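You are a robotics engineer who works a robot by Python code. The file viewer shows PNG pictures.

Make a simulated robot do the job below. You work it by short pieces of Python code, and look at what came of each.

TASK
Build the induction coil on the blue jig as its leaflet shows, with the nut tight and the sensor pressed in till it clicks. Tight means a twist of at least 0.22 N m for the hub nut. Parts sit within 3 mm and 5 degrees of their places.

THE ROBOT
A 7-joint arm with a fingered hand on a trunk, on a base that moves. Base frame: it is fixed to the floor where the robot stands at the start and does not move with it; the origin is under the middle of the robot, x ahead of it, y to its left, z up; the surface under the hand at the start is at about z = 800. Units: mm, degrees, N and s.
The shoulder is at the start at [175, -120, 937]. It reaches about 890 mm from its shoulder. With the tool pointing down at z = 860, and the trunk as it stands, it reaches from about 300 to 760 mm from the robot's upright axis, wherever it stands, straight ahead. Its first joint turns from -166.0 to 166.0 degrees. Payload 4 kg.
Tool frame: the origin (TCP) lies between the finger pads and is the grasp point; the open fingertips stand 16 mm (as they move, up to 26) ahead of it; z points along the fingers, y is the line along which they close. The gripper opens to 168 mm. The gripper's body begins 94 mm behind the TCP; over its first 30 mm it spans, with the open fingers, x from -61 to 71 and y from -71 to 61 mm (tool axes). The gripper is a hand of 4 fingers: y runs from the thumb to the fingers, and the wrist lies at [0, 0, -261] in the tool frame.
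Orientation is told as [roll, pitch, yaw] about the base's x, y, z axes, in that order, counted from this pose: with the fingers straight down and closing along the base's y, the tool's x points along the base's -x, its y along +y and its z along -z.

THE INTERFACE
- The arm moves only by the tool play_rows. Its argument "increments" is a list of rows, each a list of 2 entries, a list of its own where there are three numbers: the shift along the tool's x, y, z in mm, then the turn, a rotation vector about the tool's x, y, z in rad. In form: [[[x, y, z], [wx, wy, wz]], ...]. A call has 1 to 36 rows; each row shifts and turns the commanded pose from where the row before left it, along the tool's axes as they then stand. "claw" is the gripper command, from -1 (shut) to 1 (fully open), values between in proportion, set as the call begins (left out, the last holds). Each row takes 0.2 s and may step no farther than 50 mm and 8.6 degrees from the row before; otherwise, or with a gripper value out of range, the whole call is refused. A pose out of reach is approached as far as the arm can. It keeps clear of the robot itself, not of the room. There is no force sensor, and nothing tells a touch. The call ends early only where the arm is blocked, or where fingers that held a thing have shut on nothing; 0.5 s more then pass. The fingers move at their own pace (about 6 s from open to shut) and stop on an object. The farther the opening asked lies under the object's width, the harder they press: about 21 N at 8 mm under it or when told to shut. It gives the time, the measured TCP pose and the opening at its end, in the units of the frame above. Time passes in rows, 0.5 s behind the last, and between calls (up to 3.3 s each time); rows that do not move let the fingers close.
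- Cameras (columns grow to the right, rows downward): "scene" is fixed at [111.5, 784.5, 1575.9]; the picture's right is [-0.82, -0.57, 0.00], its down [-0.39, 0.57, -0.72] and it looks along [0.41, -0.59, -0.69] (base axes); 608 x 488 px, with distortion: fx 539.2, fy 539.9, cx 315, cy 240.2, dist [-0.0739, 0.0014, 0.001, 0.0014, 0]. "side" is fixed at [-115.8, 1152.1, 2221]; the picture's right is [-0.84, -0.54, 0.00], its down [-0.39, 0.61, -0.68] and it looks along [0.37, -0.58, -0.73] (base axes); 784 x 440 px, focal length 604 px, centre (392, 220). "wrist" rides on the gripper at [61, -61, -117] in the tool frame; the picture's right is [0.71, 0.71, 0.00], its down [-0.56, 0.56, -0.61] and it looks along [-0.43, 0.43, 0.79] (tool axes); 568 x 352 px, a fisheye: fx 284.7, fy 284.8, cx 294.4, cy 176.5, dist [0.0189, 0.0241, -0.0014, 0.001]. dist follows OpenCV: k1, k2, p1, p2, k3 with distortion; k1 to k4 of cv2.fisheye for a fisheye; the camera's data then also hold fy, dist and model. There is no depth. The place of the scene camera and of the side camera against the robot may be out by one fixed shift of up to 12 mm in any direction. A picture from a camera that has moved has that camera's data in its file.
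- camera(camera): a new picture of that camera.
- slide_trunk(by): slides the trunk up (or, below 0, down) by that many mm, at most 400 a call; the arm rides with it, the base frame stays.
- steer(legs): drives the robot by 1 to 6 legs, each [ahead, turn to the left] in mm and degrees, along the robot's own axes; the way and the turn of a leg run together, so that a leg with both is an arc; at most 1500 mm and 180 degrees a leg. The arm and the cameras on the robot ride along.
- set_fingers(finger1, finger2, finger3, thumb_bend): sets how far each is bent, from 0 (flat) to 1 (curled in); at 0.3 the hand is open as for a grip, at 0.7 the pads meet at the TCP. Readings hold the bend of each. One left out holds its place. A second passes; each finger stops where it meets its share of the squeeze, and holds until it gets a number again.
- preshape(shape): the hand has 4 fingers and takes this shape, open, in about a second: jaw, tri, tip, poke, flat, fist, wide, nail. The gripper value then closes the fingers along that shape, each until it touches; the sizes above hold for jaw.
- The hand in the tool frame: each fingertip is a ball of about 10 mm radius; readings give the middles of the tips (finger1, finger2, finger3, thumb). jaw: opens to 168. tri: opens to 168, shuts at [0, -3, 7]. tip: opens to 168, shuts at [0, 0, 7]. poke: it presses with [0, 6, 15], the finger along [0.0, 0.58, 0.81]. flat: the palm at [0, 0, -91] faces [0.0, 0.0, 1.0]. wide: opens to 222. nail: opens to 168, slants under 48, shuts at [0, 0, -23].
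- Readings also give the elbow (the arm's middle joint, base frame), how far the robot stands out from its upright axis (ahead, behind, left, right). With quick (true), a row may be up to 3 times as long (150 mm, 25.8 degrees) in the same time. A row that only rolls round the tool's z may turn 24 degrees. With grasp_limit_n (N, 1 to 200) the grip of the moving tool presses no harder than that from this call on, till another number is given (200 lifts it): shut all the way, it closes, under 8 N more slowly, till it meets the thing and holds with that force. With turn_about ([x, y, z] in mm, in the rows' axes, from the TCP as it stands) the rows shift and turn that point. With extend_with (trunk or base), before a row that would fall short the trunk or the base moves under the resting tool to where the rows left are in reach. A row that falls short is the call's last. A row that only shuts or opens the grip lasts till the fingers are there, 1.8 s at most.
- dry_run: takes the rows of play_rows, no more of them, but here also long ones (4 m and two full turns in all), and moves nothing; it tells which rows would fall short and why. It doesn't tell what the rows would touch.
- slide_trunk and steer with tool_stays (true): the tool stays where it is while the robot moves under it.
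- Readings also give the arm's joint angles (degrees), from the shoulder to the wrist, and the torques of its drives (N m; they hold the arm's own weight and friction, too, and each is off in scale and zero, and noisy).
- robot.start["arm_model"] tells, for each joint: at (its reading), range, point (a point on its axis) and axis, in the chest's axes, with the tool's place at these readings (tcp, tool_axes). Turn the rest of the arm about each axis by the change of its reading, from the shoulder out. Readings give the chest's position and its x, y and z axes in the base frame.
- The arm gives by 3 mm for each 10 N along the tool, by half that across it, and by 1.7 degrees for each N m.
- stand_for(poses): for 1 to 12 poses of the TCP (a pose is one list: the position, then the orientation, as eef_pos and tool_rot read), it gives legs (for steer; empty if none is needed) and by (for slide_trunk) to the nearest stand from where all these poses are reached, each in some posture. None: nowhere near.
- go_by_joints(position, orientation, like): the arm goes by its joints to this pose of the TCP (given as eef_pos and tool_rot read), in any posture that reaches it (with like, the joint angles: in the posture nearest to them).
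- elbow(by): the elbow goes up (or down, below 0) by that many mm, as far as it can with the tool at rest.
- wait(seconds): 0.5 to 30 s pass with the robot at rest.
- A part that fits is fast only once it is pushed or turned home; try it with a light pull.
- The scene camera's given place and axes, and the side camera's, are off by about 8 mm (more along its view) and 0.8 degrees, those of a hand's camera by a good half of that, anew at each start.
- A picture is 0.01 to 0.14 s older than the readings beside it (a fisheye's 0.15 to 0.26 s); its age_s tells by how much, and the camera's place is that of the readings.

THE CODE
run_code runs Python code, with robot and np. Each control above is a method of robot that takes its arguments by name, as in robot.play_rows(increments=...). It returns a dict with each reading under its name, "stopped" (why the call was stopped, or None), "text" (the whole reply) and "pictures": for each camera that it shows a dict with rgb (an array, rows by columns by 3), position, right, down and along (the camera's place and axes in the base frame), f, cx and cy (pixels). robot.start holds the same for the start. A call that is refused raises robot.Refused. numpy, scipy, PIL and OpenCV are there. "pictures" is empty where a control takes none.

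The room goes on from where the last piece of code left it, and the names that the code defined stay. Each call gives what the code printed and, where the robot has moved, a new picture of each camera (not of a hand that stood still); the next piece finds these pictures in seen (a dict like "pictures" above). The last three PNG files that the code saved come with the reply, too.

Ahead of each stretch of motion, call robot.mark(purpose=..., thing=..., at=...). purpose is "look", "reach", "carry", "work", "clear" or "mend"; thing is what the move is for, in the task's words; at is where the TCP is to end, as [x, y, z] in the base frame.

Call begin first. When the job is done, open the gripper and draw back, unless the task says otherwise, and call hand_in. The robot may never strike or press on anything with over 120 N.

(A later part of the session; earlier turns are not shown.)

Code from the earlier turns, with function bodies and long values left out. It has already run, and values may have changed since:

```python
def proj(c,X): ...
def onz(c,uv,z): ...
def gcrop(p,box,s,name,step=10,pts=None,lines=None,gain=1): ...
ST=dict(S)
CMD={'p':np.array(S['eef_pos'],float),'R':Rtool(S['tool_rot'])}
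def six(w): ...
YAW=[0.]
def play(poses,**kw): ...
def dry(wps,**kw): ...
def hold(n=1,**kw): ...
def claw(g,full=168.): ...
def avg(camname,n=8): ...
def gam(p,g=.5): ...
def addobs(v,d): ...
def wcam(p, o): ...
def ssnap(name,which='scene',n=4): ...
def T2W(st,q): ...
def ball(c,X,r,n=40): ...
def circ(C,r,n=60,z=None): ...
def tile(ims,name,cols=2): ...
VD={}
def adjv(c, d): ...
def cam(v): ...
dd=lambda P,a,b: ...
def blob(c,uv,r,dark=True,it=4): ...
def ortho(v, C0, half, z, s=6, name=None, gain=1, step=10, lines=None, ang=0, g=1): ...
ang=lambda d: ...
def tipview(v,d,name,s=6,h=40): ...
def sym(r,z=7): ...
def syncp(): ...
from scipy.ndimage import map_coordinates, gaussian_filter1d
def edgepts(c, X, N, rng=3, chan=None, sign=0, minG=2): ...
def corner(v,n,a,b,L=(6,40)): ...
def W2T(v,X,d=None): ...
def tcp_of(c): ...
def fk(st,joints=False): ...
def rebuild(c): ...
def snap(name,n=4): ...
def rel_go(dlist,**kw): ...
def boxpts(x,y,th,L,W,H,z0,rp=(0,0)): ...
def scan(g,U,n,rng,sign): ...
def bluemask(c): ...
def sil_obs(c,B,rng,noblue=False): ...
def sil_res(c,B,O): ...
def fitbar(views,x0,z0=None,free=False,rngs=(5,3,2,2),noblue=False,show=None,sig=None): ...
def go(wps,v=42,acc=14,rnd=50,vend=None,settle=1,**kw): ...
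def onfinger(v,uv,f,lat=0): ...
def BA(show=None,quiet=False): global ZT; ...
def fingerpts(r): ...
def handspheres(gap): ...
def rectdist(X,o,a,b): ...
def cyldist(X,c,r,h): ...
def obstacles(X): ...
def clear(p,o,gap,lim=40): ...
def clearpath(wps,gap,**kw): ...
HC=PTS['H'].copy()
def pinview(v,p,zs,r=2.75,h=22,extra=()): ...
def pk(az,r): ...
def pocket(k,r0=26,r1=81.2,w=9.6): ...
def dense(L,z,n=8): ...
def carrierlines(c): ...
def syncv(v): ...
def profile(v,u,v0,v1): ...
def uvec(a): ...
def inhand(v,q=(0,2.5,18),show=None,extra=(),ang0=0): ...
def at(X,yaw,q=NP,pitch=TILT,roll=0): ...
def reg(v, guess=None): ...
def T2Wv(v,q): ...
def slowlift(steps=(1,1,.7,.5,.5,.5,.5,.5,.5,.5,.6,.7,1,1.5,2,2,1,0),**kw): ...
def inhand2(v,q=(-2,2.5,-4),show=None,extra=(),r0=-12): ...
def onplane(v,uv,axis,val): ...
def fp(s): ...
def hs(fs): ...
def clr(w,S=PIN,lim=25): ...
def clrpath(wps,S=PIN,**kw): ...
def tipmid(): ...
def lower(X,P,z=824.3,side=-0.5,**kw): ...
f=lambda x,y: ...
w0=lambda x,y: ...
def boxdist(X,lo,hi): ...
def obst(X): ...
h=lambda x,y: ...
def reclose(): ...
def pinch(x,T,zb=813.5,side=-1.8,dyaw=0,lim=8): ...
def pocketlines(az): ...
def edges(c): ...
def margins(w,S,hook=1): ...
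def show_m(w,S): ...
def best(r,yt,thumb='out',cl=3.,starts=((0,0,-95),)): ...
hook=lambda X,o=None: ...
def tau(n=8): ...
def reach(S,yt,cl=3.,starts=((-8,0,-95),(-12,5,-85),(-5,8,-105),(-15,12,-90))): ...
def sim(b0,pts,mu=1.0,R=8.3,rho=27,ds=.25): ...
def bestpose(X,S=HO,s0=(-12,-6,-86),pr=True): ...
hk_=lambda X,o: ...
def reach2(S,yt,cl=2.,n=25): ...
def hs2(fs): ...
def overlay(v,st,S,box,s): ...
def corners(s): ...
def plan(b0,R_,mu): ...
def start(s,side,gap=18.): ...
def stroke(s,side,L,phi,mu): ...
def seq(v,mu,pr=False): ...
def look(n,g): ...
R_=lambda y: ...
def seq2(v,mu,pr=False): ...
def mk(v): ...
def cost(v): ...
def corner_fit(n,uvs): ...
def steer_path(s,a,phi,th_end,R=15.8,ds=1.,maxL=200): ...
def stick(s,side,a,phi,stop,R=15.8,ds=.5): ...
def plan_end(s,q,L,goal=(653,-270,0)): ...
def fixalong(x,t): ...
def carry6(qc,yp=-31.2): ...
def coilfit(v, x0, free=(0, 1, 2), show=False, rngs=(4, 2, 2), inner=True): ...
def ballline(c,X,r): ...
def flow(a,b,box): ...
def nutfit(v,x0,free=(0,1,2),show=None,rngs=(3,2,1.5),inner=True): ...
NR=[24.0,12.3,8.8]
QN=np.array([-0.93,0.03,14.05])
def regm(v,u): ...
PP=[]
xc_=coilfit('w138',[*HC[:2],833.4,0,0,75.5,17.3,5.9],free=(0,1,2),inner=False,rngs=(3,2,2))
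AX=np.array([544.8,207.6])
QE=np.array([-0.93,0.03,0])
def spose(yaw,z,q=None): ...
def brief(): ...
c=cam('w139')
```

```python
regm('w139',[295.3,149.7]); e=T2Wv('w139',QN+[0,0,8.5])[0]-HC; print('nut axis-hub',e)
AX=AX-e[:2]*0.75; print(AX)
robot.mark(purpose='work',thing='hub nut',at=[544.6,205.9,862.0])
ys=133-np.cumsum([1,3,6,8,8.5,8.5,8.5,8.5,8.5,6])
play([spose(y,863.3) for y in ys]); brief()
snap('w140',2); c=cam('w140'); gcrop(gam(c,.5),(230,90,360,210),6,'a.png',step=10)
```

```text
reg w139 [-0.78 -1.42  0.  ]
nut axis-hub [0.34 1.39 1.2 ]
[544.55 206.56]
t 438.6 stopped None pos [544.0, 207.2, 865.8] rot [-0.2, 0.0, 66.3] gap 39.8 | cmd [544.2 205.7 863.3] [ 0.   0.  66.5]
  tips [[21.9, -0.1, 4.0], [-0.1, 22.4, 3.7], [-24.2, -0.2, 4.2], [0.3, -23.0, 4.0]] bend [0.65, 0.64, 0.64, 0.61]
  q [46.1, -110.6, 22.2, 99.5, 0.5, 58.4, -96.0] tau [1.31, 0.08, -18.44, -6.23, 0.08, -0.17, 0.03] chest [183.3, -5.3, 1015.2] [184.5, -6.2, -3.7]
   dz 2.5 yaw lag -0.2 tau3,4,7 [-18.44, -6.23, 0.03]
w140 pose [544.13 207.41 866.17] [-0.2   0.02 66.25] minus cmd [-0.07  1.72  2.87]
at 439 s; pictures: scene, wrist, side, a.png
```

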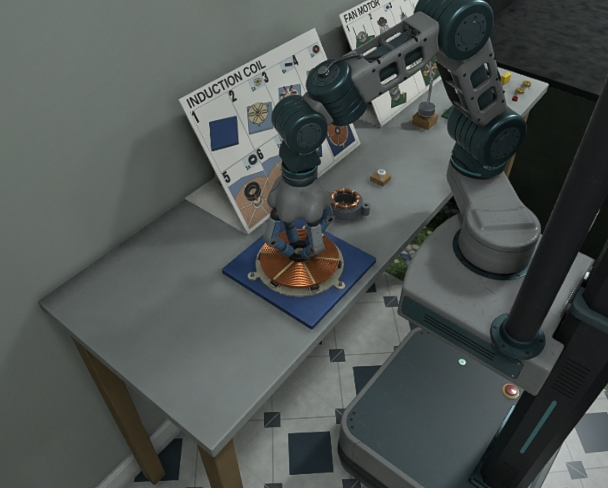

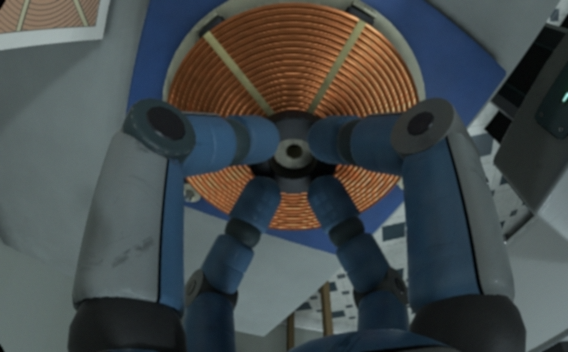

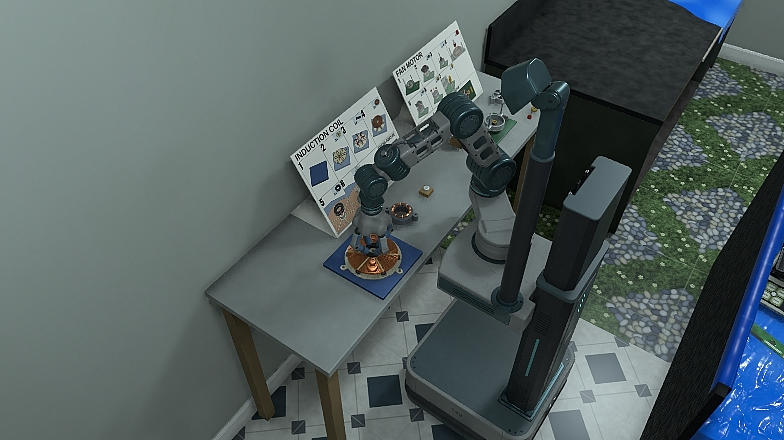

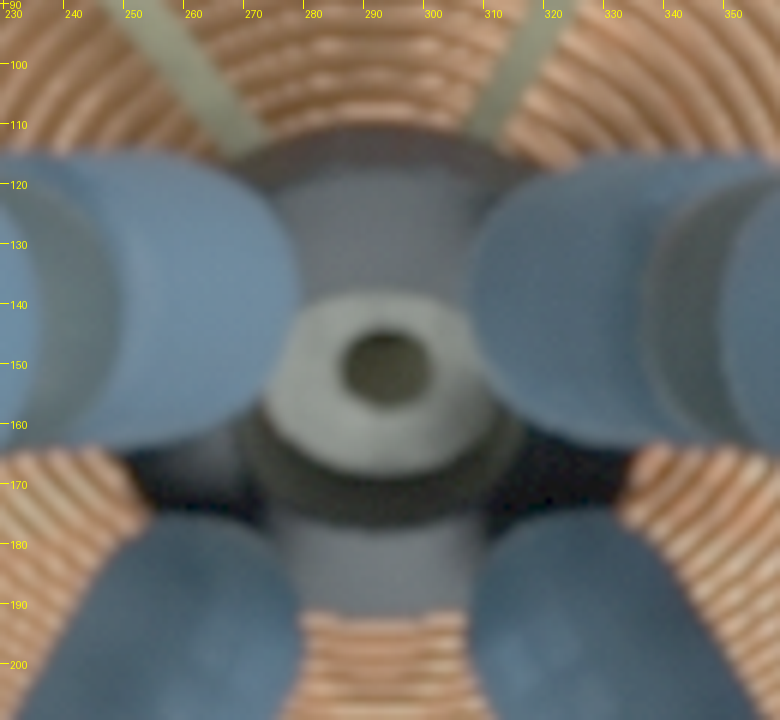

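```python
def screw(steps,dz,z0=None,**kw):
    y0=YAW[0]; z0=CMD['p'][2] if z0 is None else z0; s=np.cumsum(steps)
    r=play([spose(y0-a,z0-dz*a/s[-1]) for a in s],**kw); brief(); return r
screw([5]+[8.5]*11+[6],3.5)
snap('w141',2); c=cam('w141'); gcrop(gam(c,.5),(230,90,360,210),6,'a.png',step=10)
```

```text
t 441.6 stopped None pos [545.2, 207.6, 863.6] rot [0.0, -0.3, -38.3] gap 39.5 | cmd [543.79 207.11 859.8 ] [  0.   0. -38.]
  tips [[22.6, -0.1, 4.1], [-0.1, 22.4, 3.7], [-24.2, -0.2, 4.2], [0.3, -23.0, 4.0]] bend [0.65, 0.64, 0.64, 0.61]
  q [53.3, -116.7, 26.5, 93.6, 0.5, 59.9, 7.4] tau [1.39, 1.15, -15.44, -4.74, 0.36, 0.32, 0.07] chest [182.2, -6.1, 1016.6] [184.5, -6.2, -3.7]
   dz 3.8 yaw lag -0.3 tau3,4,7 [-15.44, -4.74, 0.07]
w141 pose [544.79 207.96 863.61] [  0.08  -0.32 -38.26] minus cmd [0.99 0.85 3.81]
at 442 s; pictures: scene, wrist, side, a.png
```

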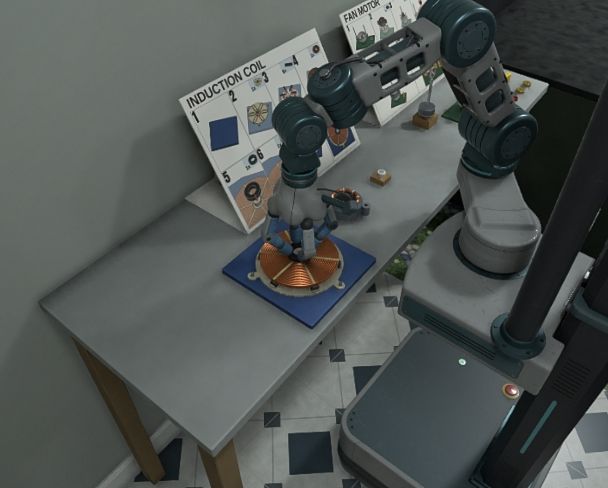

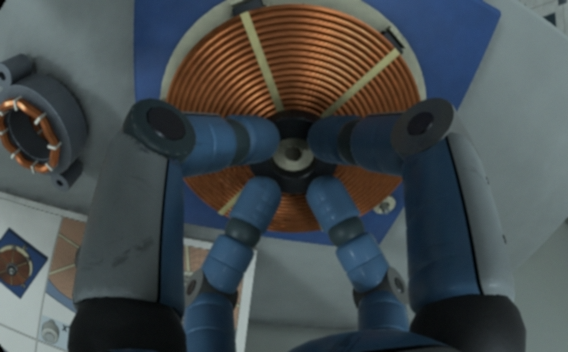

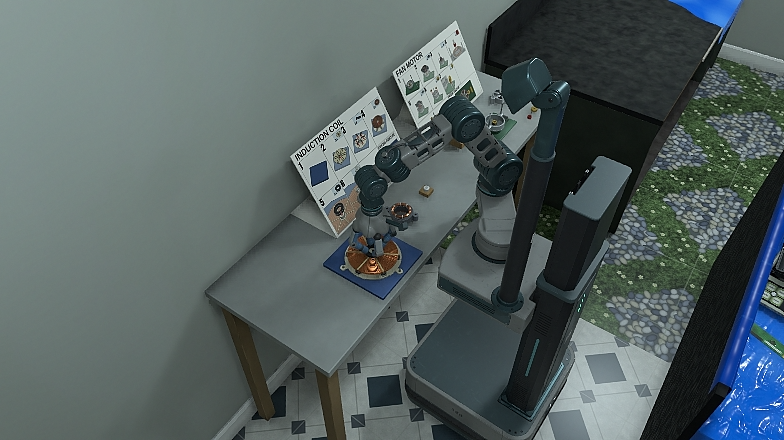

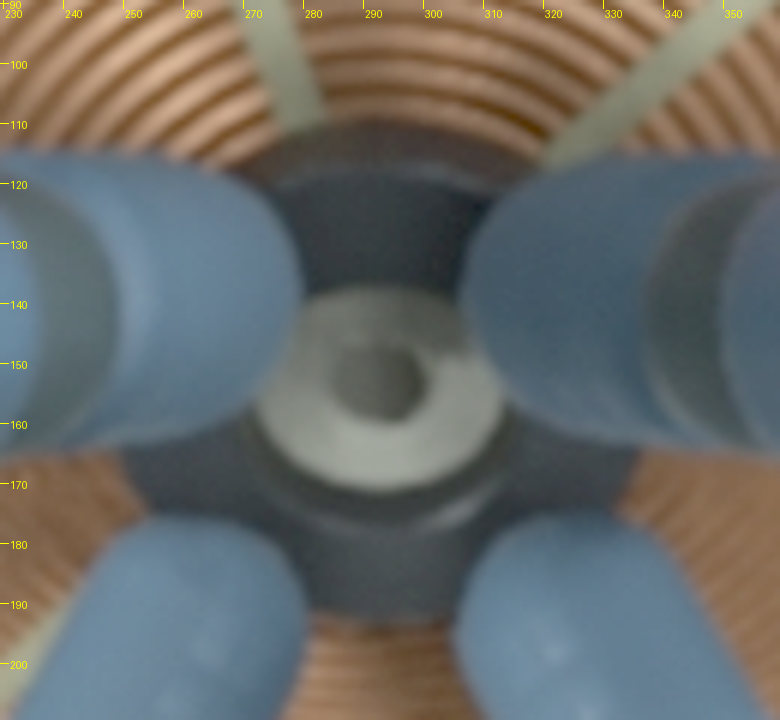

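```python
print(ST["joints allow a turn about the tool's z of"])
screw([5]+[8.5]*17+[5,1],2.2)
snap('w142',2); c=cam('w142'); gcrop(gam(c,.5),(230,90,360,210),6,'a.png',step=10)
```

```text
[170.0, -180.0]
t 445.8 stopped None pos [544.9, 206.7, 861.6] rot [0.1, -0.3, 165.9] gap 39.5 | cmd [545.46 206.37 857.6 ] [  0.    0.  166.5]
  tips [[22.1, 0.1, 4.5], [-0.1, 22.4, 3.7], [-24.2, -0.2, 4.2], [0.3, -23.0, 4.0]] bend [0.65, 0.64, 0.64, 0.61]
  q [58.2, -120.0, 29.3, 89.2, -0.6, 61.7, 162.4] tau [1.24, 1.08, -15.96, -5.31, 0.12, -1.07, 0.05] chest [182.6, -6.6, 1015.9] [184.5, -6.2, -3.7]
   dz 4.0 yaw lag -0.6 tau3,4,7 [-15.96, -5.31, 0.05]
w142 pose [545.02 206.9  861.96] [  0.11  -0.34 166.03] minus cmd [-0.43  0.53  4.36]
at 446 s; pictures: scene, wrist, side, a.png
```

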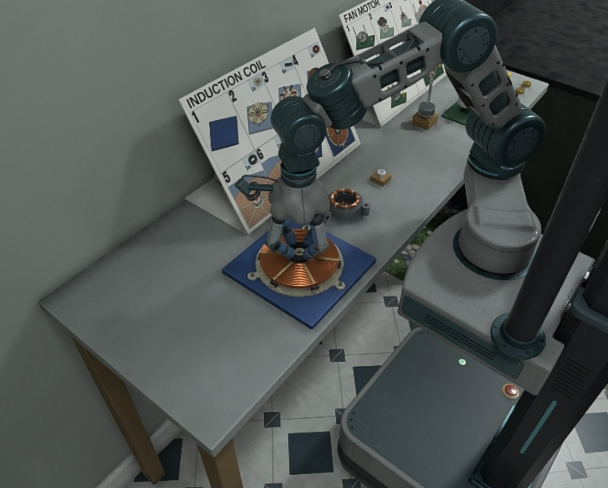

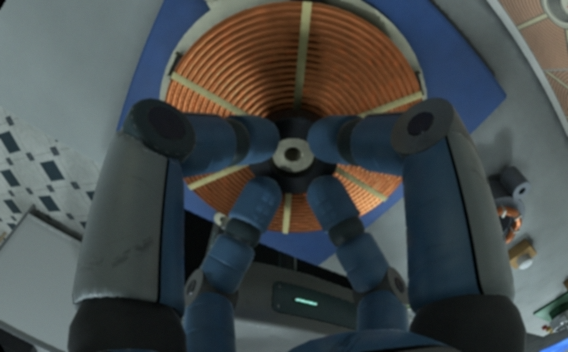

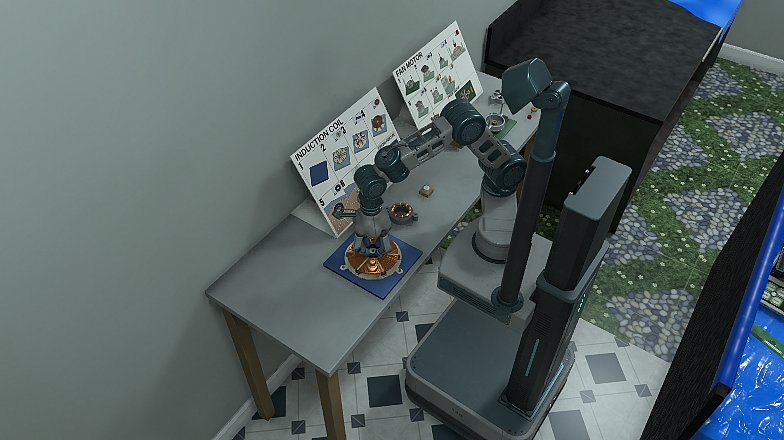

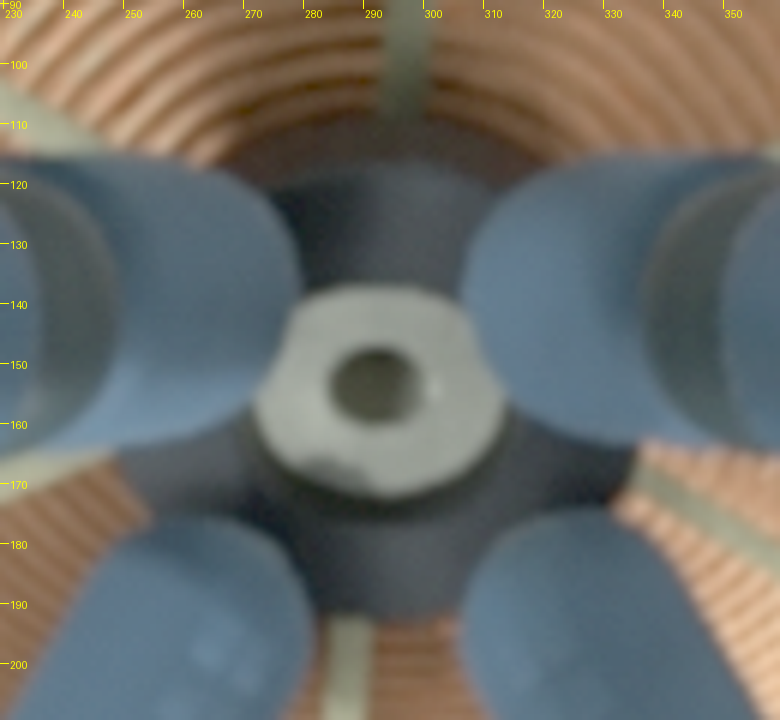

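```python
AX=np.array([544.5,207.0]); QE=np.zeros(3)
def ramp(total,vmax,up=(8,16),down=(14,6)):
    mid=total-sum(up)-sum(down); n=int(np.ceil(mid/vmax)); return list(up)+[mid/n]*n+list(down)
def unwind(y1,z=None,g=55):
    y0=YAW[0]; z=CMD['p'][2] if z is None else z
    P=[spose(y0,z)]*3+[spose(y0+a,z) for a in np.cumsum(ramp(y1-y0,23.5))]
    P[0]=((P[0][0]+2*CMD['p'])/3,P[0][1]); P[1]=((2*P[1][0]+CMD['p'])/3,P[1][1])
    r=play(P,claw=claw(g)); brief()
robot.mark(purpose='work',thing='hub nut',at=[544.6,205.9,851.5])
unwind(133)
play([spose(133,z) for z in (856,854.2,853.3)],claw=claw(50)); brief()
snap('w143',2); c=cam('w143'); gcrop(gam(c,.5),(230,90,360,220),6,'a.png',step=10)
```

```text
t 450.9 stopped None pos [543.8, 207.5, 859.4] rot [0.1, 0.0, 132.9] gap 54.3 | cmd [544.5 207.  857.6] [  0.   0. 133.]
  tips [[36.4, -0.3, 6.7], [0.1, 36.3, 7.5], [-37.5, -1.0, 7.2], [-0.2, -37.3, 7.0]] bend [0.57, 0.57, 0.57, 0.57]
  q [40.1, -105.3, 19.8, 104.5, 0.0, 55.9, -161.4] tau [1.31, 0.16, -17.44, -6.02, -0.06, -0.23, 0.03] chest [182.9, -6.5, 1016.1] [184.5, -6.2, -3.7]
   dz 1.8 yaw lag -0.1 tau3,4,7 [-17.44, -6.02, 0.03]
t 451.8 stopped None pos [543.1, 207.8, 855.6] rot [0.1, -0.1, 132.7] gap 49.1 | cmd [544.5 207.  853.3] [  0.   0. 133.]
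  tips [[34.8, 0.1, 6.6], [0.1, 35.0, 6.6], [-34.2, -0.5, 5.7], [-0.5, -34.5, 7.2]] bend [0.58, 0.58, 0.59, 0.59]
  q [40.1, -105.3, 20.3, 104.8, 0.0, 55.1, -161.2] tau [1.3, 0.16, -17.23, -6.12, -0.04, -0.2, 0.03] chest [183.1, -6.3, 1016.1] [184.5, -6.2, -3.7]
   dz 2.3 yaw lag -0.3 tau3,4,7 [-17.23, -6.12, 0.03]
w143 pose [542.89 208.58 855.41] [  0.12  -0.02 132.6 ] minus cmd [-1.61  1.58  2.11]
at 452 s; pictures: scene, wrist, side, a.png
```

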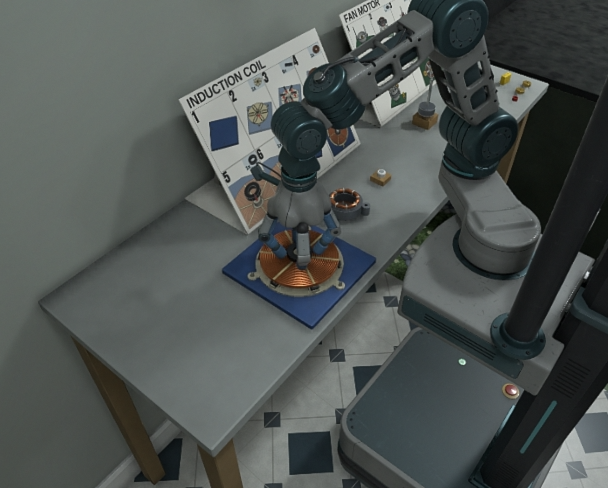

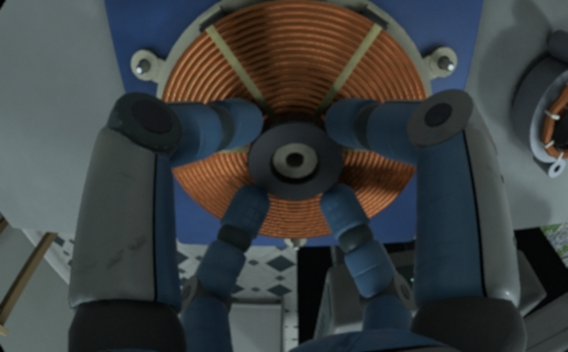

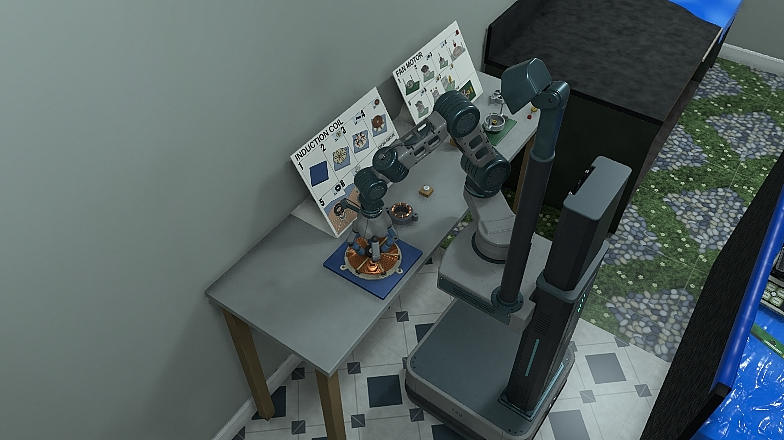

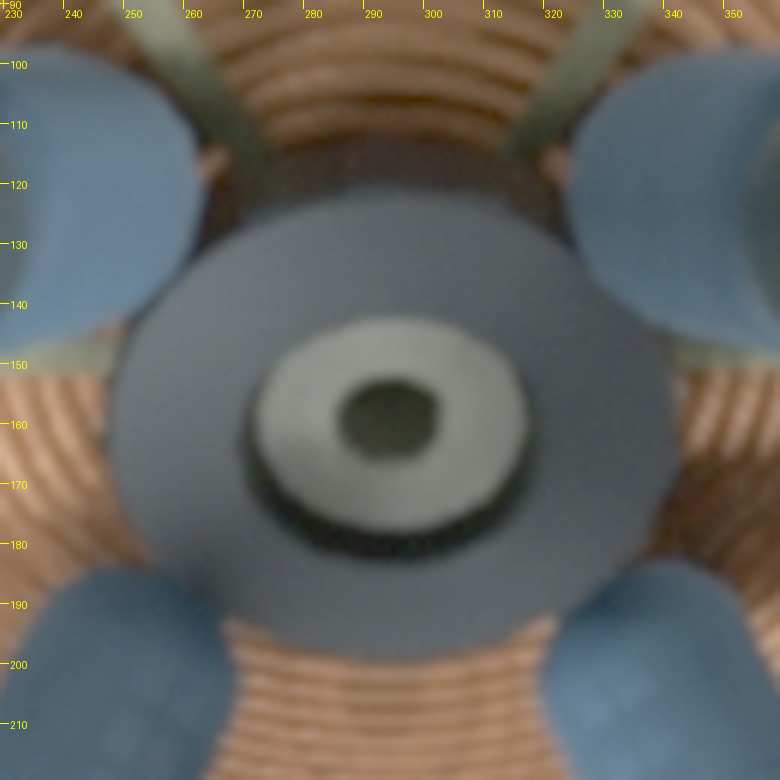

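```python
regm('w143',[294.2,159.3]); print('hub in tool',W2T('w143',HC)); sh=[]
xn,qn=nutfit('w143',[*HC[:2],847.5,0,0,*NR],free=(2,3,4),show=sh); tile(sh,'b.png',1)
e=T2Wv('w143',[0,0,11])[0]-HC; print('tool axis - hub',e)
AX=AX-np.clip(e[:2]*.5,-.8,.8); print(AX)
play([spose(133,853.3)]*4,claw=claw(30)); brief()
snap('w144',2); c=cam('w144'); gcrop(gam(c,.5),(230,90,360,220),6,'a.png',step=10)
```

```text
reg w143 [ 0.89 -2.54  0.  ]
hub in tool [ 0.66 -0.56 11.67]
w143 [544.62 205.91 848.24   0.4    1.54  24.    12.3    8.8 ] 117 0.4 in tool [ 0.66 -0.55  7.17]
tool axis - hub [-0.86  0.11  0.67]
[544.93 206.95]
t 453.7 stopped None pos [543.2, 207.6, 855.1] rot [0.2, 0.0, 132.7] gap 41.4 | cmd [544.93 206.95 853.3 ] [  0.   0. 133.]
  tips [[29.8, 0.6, 7.4], [-0.2, 28.8, 6.6], [-29.2, -0.8, 5.5], [0.5, -31.0, 6.0]] bend [0.6, 0.61, 0.61, 0.6]
  q [40.1, -105.2, 20.3, 104.8, 0.0, 55.1, -161.3] tau [0.91, 0.73, -20.75, -7.72, -0.09, 0.0, 0.03] chest [183.8, -5.8, 1016.9] [184.5, -6.2, -3.7]
   dz 1.8 yaw lag -0.3 tau3,4,7 [-20.75, -7.72, 0.03]
w144 pose [543.41 207.75 854.56] [  0.21  -0.   132.62] minus cmd [-1.52  0.8   1.26]
at 454 s; pictures: scene, wrist, side, b.png, a.png
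```

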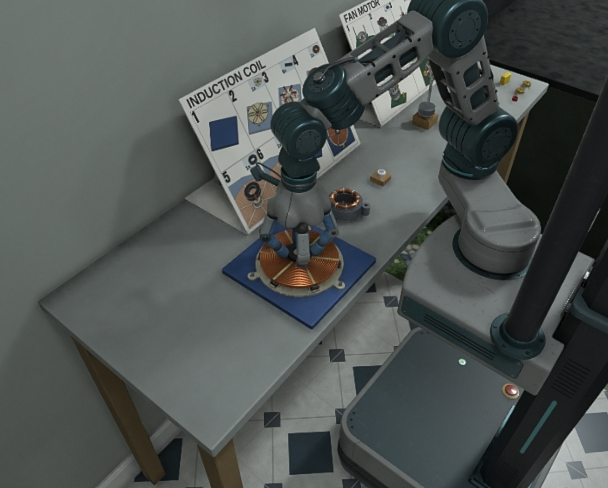

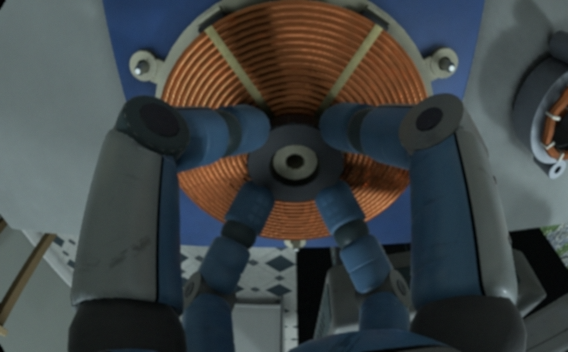

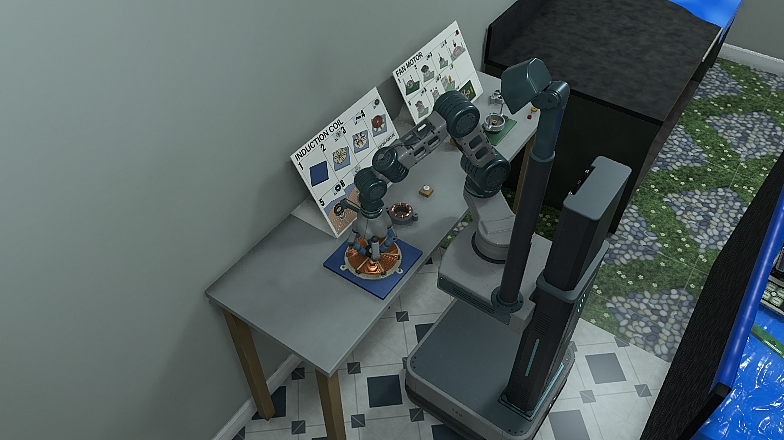

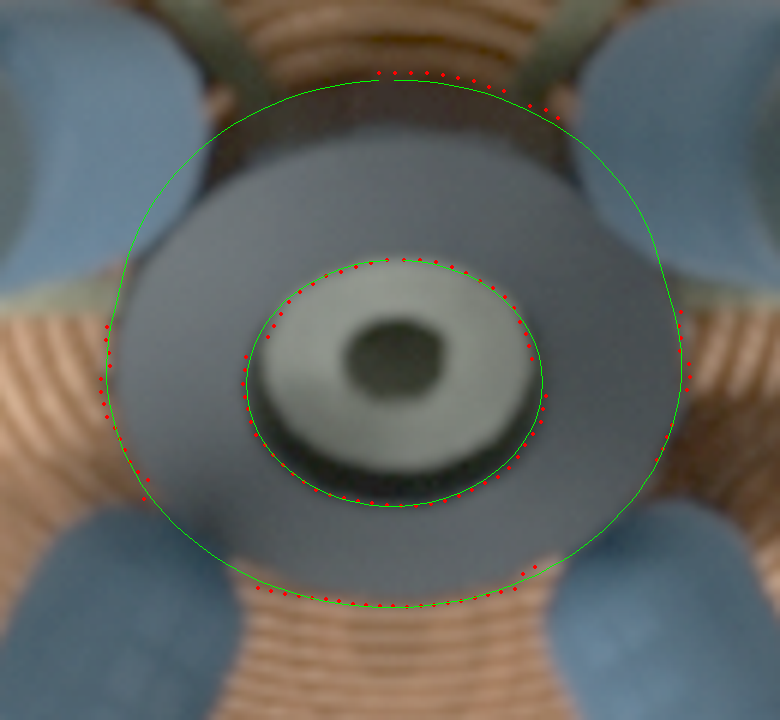

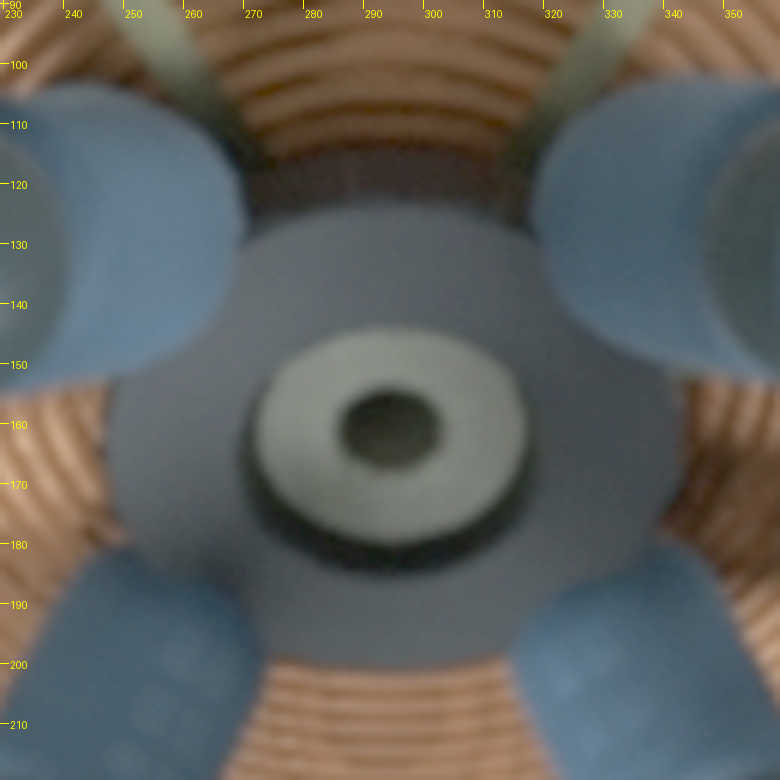

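```python
def screw2(steps,dz,pre=0,**kw):
    y0=YAW[0]; z0=CMD['p'][2]; s=np.cumsum(steps)
    P=[spose(y0-a,z0-dz*a/s[-1]-pre*min(1,(i+1)/2)) for i,a in enumerate(s)]
    try: r=play(P,**kw)
    except robot.Refused as e:
        print('refused',e); r=play(P,quick=True,**kw)
    brief(); return r
screw2(ramp(215,17,up=(3,8,13),down=(12,6)),2.2,pre=2.3)
snap('w145',2); c=cam('w145'); gcrop(gam(c,.5),(230,90,360,220),6,'a.png',step=10)
```

```text
t 457.5 stopped None pos [544.7, 206.8, 852.3] rot [0.2, 0.1, -82.7] gap 41.9 | cmd [544.93 206.95 848.8 ] [  0.   0. -82.]
  tips [[29.8, 0.6, 7.4], [-0.2, 28.8, 6.6], [-29.2, -0.8, 5.5], [0.5, -31.0, 6.0]] bend [0.6, 0.61, 0.61, 0.6]
  q [50.6, -114.2, 25.8, 96.9, 0.2, 57.2, 52.2] tau [0.79, 0.65, -15.76, -6.21, 0.05, -0.89, -0.02] chest [183.3, -6.1, 1017.2] [184.5, -6.2, -3.7]
   dz 3.5 yaw lag -0.7 tau3,4,7 [-15.76, -6.21, -0.02]
w145 pose [544.77 207.26 851.92] [  0.19   0.03 -82.66] minus cmd [-0.16  0.31  3.12]
at 457 s; pictures: scene, wrist, side, a.png
```

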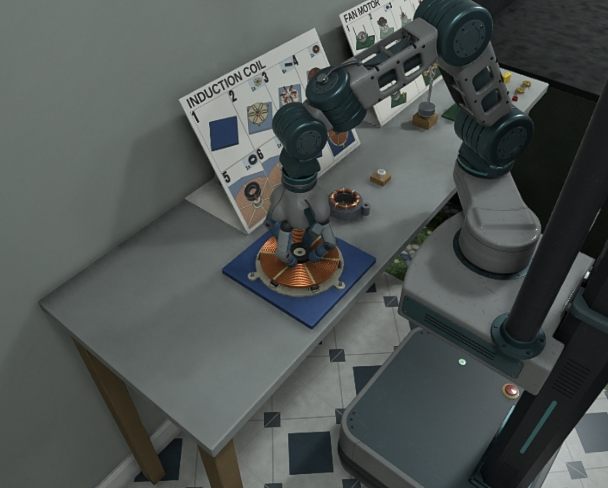

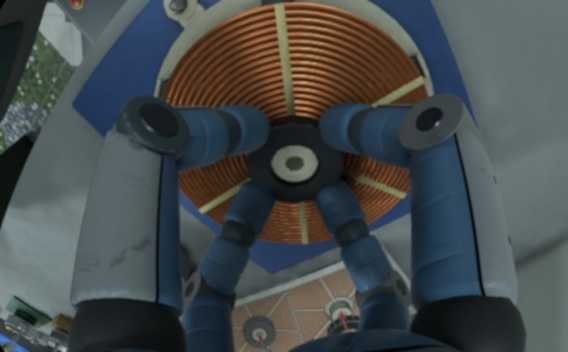

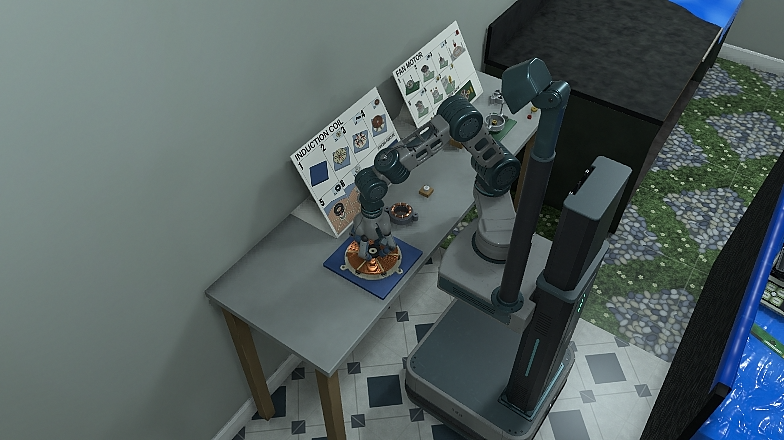

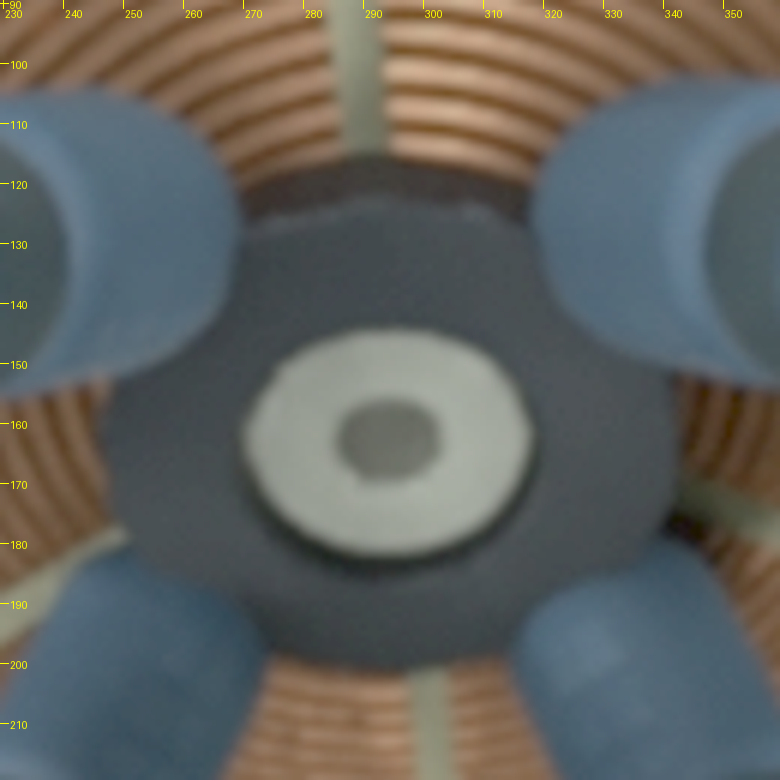

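```python
screw2(ramp(111,17,up=(6,13),down=(12,6,1)),0.5)
snap('w146',2)
def tapeang(v,z=833.5,C=None):
    c=cam(v); C=HC[:2] if C is None else C; a=np.radians(np.arange(0,360,.25)); img=c['rgb'].astype(float); g=(img[...,1]-img[...,2])*(img[...,1]>0.9*img[...,0]); out=[]
    for r in np.arange(35,72,2.):
        U=proj(c,np.c_[C[0]+r*np.cos(a),C[1]+r*np.sin(a),np.full(len(a),z)]); out.append(map_coordinates(g,[U[:,1],U[:,0]],order=1,mode='constant'))
    s=np.clip(np.array(out)-12,0,None).mean(0); res=[]
    for k in range(6):
        m=np.abs((np.degrees(a)-27.6-60*k+180)%360-180)<29
        if s[m].max()>3:
            w=s[m]*(s[m]>.4*s[m].max()); res.append(round(float((((np.degrees(a[m])-27.6-60*k+180)%360-180)*w).sum()/w.sum()),1))
    return res
print(tapeang('w133'),tapeang('w143'),tapeang('w146'))
c=cam('w146'); gcrop(gam(c,.5),(230,90,360,220),6,'a.png',step=10)
```

```text
t 459.7 stopped None pos [544.3, 207.3, 851.5] rot [0.3, 0.3, 166.8] gap 42.5 | cmd [544.93 206.95 848.3 ] [  0.   0. 167.]
  tips [[29.8, 0.6, 7.4], [-0.2, 28.8, 6.6], [-29.2, -0.8, 5.5], [0.5, -31.0, 6.0]] bend [0.6, 0.61, 0.61, 0.6]
  q [56.4, -119.3, 29.1, 91.7, 0.6, 59.4, 161.7] tau [1.3, 0.27, -19.24, -6.31, 0.23, -0.97, 0.09] chest [183.4, -6.0, 1016.8] [184.5, -6.2, -3.7]
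   dz 3.2 yaw lag -0.2 tau3,4,7 [-19.24, -6.31, 0.09]
w146 pose [543.99 207.5  852.36] [  0.31   0.23 166.83] minus cmd [-0.94  0.55  4.06]
[-0.3, -0.9, -0.6, 0.4, 1.1, 0.6] [-0.3, 0.1] [0.2, -1.2, -2.3, -2.2, -0.9]
at 460 s; pictures: scene, wrist, side, a.png
```

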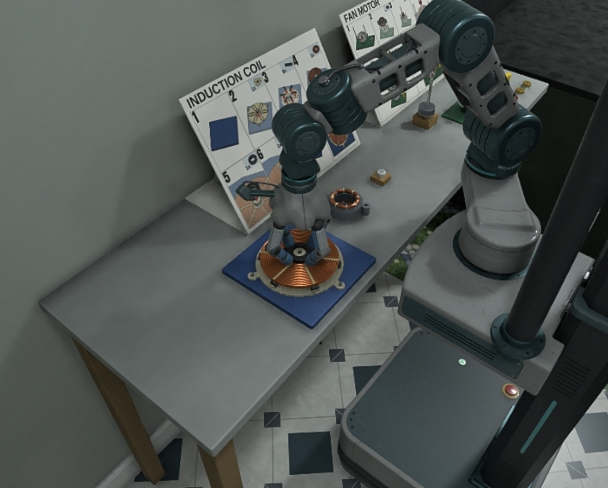

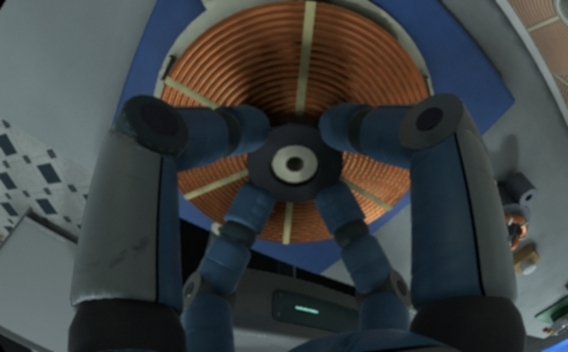

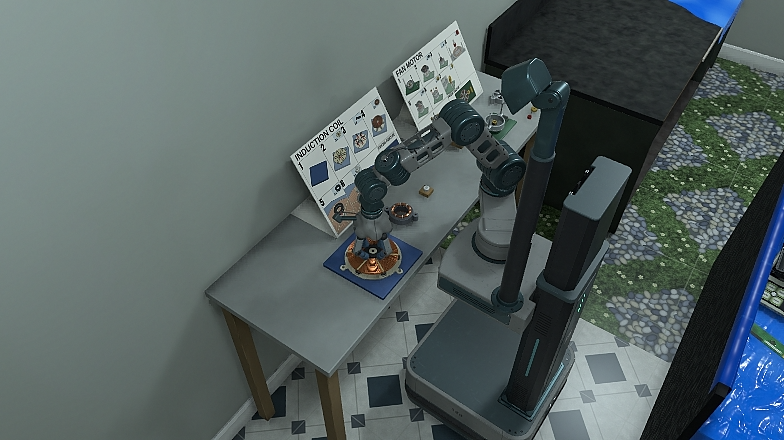

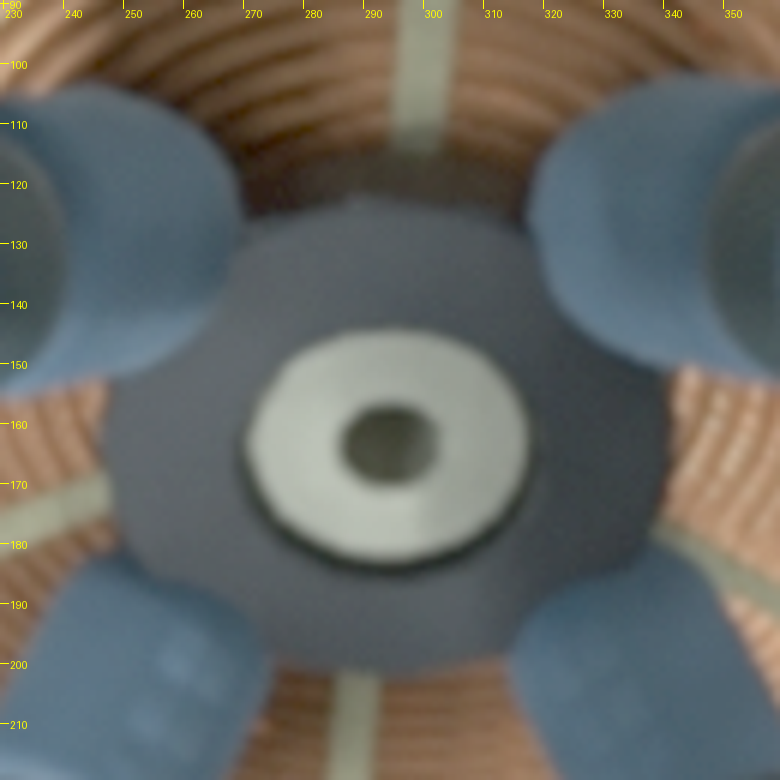

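```python
def unwind(y1,z1,g=54):
    y0=YAW[0]; z0=CMD['p'][2]; s=np.cumsum(ramp(y1-y0,23.5))
    P=[spose(y0,z0+dz) for dz in (0,0.7,2)]+[spose(y0+a,z0+2+(z1-z0-2)*min(1,(i+1)/4)) for i,a in enumerate(s)]
    r=play(P,claw=claw(g)); brief()
unwind(133,853.3)
play([spose(133,853.3)]*5,claw=claw(28)); brief()
snap('w147',2); c=cam('w147'); gcrop(gam(c,.5),(230,90,360,220),6,'a.png',step=10); print(tapeang('w147'))
```

```text
t 464.6 stopped None pos [545.6, 207.6, 855.1] rot [0.0, 0.0, 133.0] gap 55.4 | cmd [544.93 206.95 853.3 ] [  0.   0. 133.]
  tips [[36.7, 0.5, 7.1], [0.1, 36.6, 6.9], [-35.9, -0.5, 6.1], [0.7, -37.5, 5.8]] bend [0.57, 0.57, 0.57, 0.57]
  q [38.2, -103.4, 19.1, 106.3, 0.0, 54.6, -161.7] tau [0.83, 0.95, -17.16, -6.43, -0.09, -0.09, 0.02] chest [182.9, -6.2, 1015.4] [184.5, -6.2, -3.7]
   dz 1.8 yaw lag -0.0 tau3,4,7 [-17.16, -6.43, 0.02]
t 466.5 stopped None pos [544.4, 207.1, 860.2] rot [0.0, -0.1, 132.9] gap 42.7 | cmd [544.93 206.95 853.3 ] [  0.   0. 133.]
  tips [[22.2, 0.6, 3.6], [0.4, 23.7, 4.1], [-22.4, 0.6, 3.3], [0.1, -22.1, 2.4]] bend [0.64, 0.64, 0.65, 0.61]
  q [38.1, -103.3, 18.7, 106.0, -0.1, 55.2, -161.4] tau [1.05, 0.2, -12.94, -4.65, 0.24, -1.11, 0.0] chest [181.8, -6.6, 1015.2] [184.5, -6.2, -3.7]
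   dz 6.9 yaw lag -0.1 tau3,4,7 [-12.94, -4.65, 0.0]
w147 pose [544.99 208.23 859.29] [ -0.04  -0.12 132.87] minus cmd [0.06 1.29 5.99]
[0.7, 1.1]
at 467 s; pictures: scene, wrist, side, a.png
```

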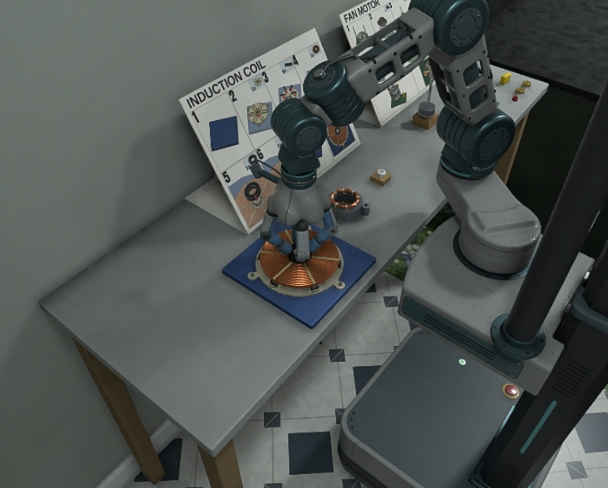

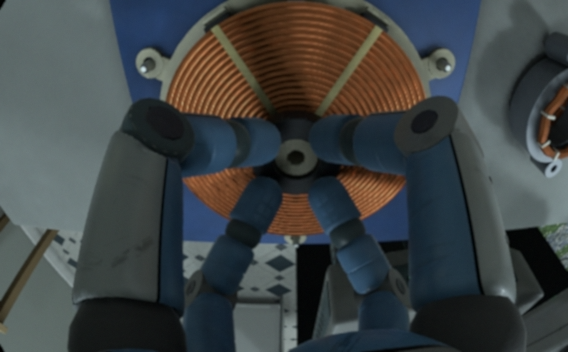

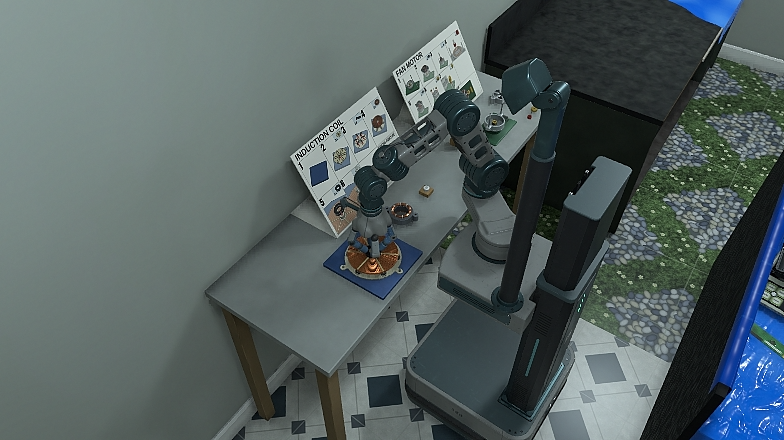

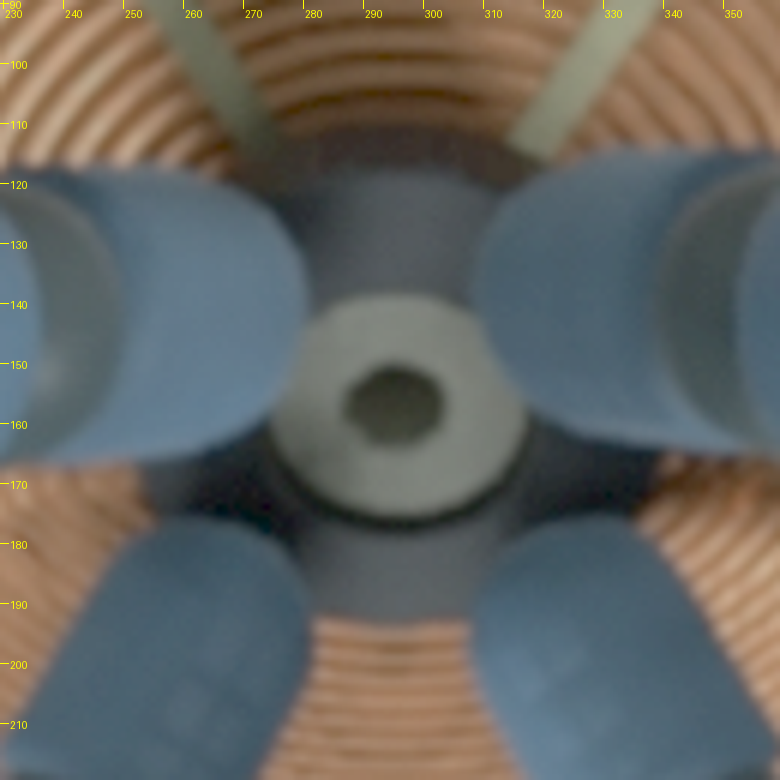

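```python
screw2(ramp(130,17,up=(4,10),down=(12,7)),0.0)
while YAW[0]>-150 and abs(ST['joint torques'][6])<0.13:
    screw2([6,10,11,10,7],0.35)
snap('w148',2); c=cam('w148'); gcrop(gam(c,.5),(230,90,360,220),6,'a.png',step=10); print(tapeang('w148'),YAW)
```

```text
t 469.0 stopped None pos [544.6, 205.8, 858.3] rot [-0.1, -0.2, 2.7] gap 43.0 | cmd [544.93 206.95 853.3 ] [0. 0. 3.]
  tips [[23.6, -0.2, 4.6], [0.4, 23.7, 4.1], [-22.4, 0.6, 3.3], [0.0, -23.1, 2.4]] bend [0.64, 0.64, 0.65, 0.61]
  q [45.0, -109.5, 22.3, 100.7, 0.3, 57.0, -32.2] tau [0.35, -0.35, -13.51, -4.55, -0.28, -1.08, 0.01] chest [182.0, -6.6, 1014.8] [184.5, -6.2, -3.7]
   dz 5.0 yaw lag -0.3 tau3,4,7 [-13.51, -4.55, 0.01]
t 470.5 stopped None pos [544.1, 205.6, 858.0] rot [-0.1, -0.3, -41.2] gap 43.0 | cmd [544.93 206.95 852.95] [  0.   0. -41.]
  tips [[23.6, -0.2, 4.6], [0.4, 23.7, 4.1], [-22.4, 0.6, 3.3], [0.0, -23.1, 2.4]] bend [0.64, 0.64, 0.65, 0.61]
  q [45.6, -110.0, 22.7, 100.1, 0.3, 57.3, 11.5] tau [0.24, 0.32, -12.46, -5.12, -0.33, -1.15, 0.06] chest [182.0, -6.7, 1014.8] [184.5, -6.2, -3.7]
   dz 5.05 yaw lag -0.2 tau3,4,7 [-12.46, -5.12, 0.06]
t 471.9 stopped None pos [544.5, 206.2, 857.5] rot [-0.1, -0.2, -85.1] gap 43.0 | cmd [544.93 206.95 852.6 ] [  0.   0. -85.]
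  tips [[23.6, -0.2, 4.6], [0.4, 23.7, 4.1], [-22.4, 0.6, 3.3], [0.0, -23.1, 2.4]] bend [0.64, 0.64, 0.65, 0.61]
  q [49.9, -113.6, 25.2, 96.7, 0.2, 58.4, 54.9] tau [0.9, -0.53, -13.92, -5.18, -0.16, -1.78, 0.07] chest [182.7, -4.8, 1018.1] [184.5, -6.2, -3.7]
   dz 4.9 yaw lag -0.1 tau3,4,7 [-13.92, -5.18, 0.07]
t 473.3 stopped None pos [544.2, 206.7, 857.2] rot [0.0, -0.1, -129.2] gap 43.0 | cmd [544.93 206.95 852.25] [   0.    0. -129.]
  tips [[23.6, -0.2, 4.6], [0.4, 23.7, 4.1], [-22.4, 0.6, 3.3], [0.0, -23.1, 2.4]] bend [0.64, 0.64, 0.65, 0.61]
  q [53.4, -116.4, 27.0, 93.8, -0.1, 59.4, 98.5] tau [0.65, 0.74, -14.26, -5.44, 0.07, -1.45, 0.0] chest [181.3, -6.3, 1017.2] [184.5, -6.2, -3.7]
   dz 4.95 yaw lag -0.2 tau3,4,7 [-14.26, -5.44, 0.0]
t 474.6 stopped None pos [543.5, 207.5, 857.6] rot [-0.3, 0.1, -173.3] gap 43.0 | cmd [544.93 206.95 851.9 ] [   0.    0. -173.]
  tips [[23.6, -0.2, 4.6], [0.7, 24.2, 2.6], [-22.4, 0.6, 3.3], [0.0, -23.1, 2.4]] bend [0.64, 0.64, 0.65, 0.61]
  q [54.8, -117.6, 27.5, 93.0, -0.1, 59.3, 142.3] tau [1.22, -0.17, -14.83, -4.34, -0.01, -0.92, 0.08] chest [181.6, -6.1, 1017.2] [184.6, -6.3, -3.7]
   dz 5.7 yaw lag -0.3 tau3,4,7 [-14.83, -4.34, 0.08]
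w148 pose [543.84 208.24 857.51] [  -0.21    0.08 -173.29] minus cmd [-1.09  1.29  5.61]
[-3.3, -4.8] [np.float64(-173.0)]
at 475 s; pictures: scene, wrist, side, a.png
```

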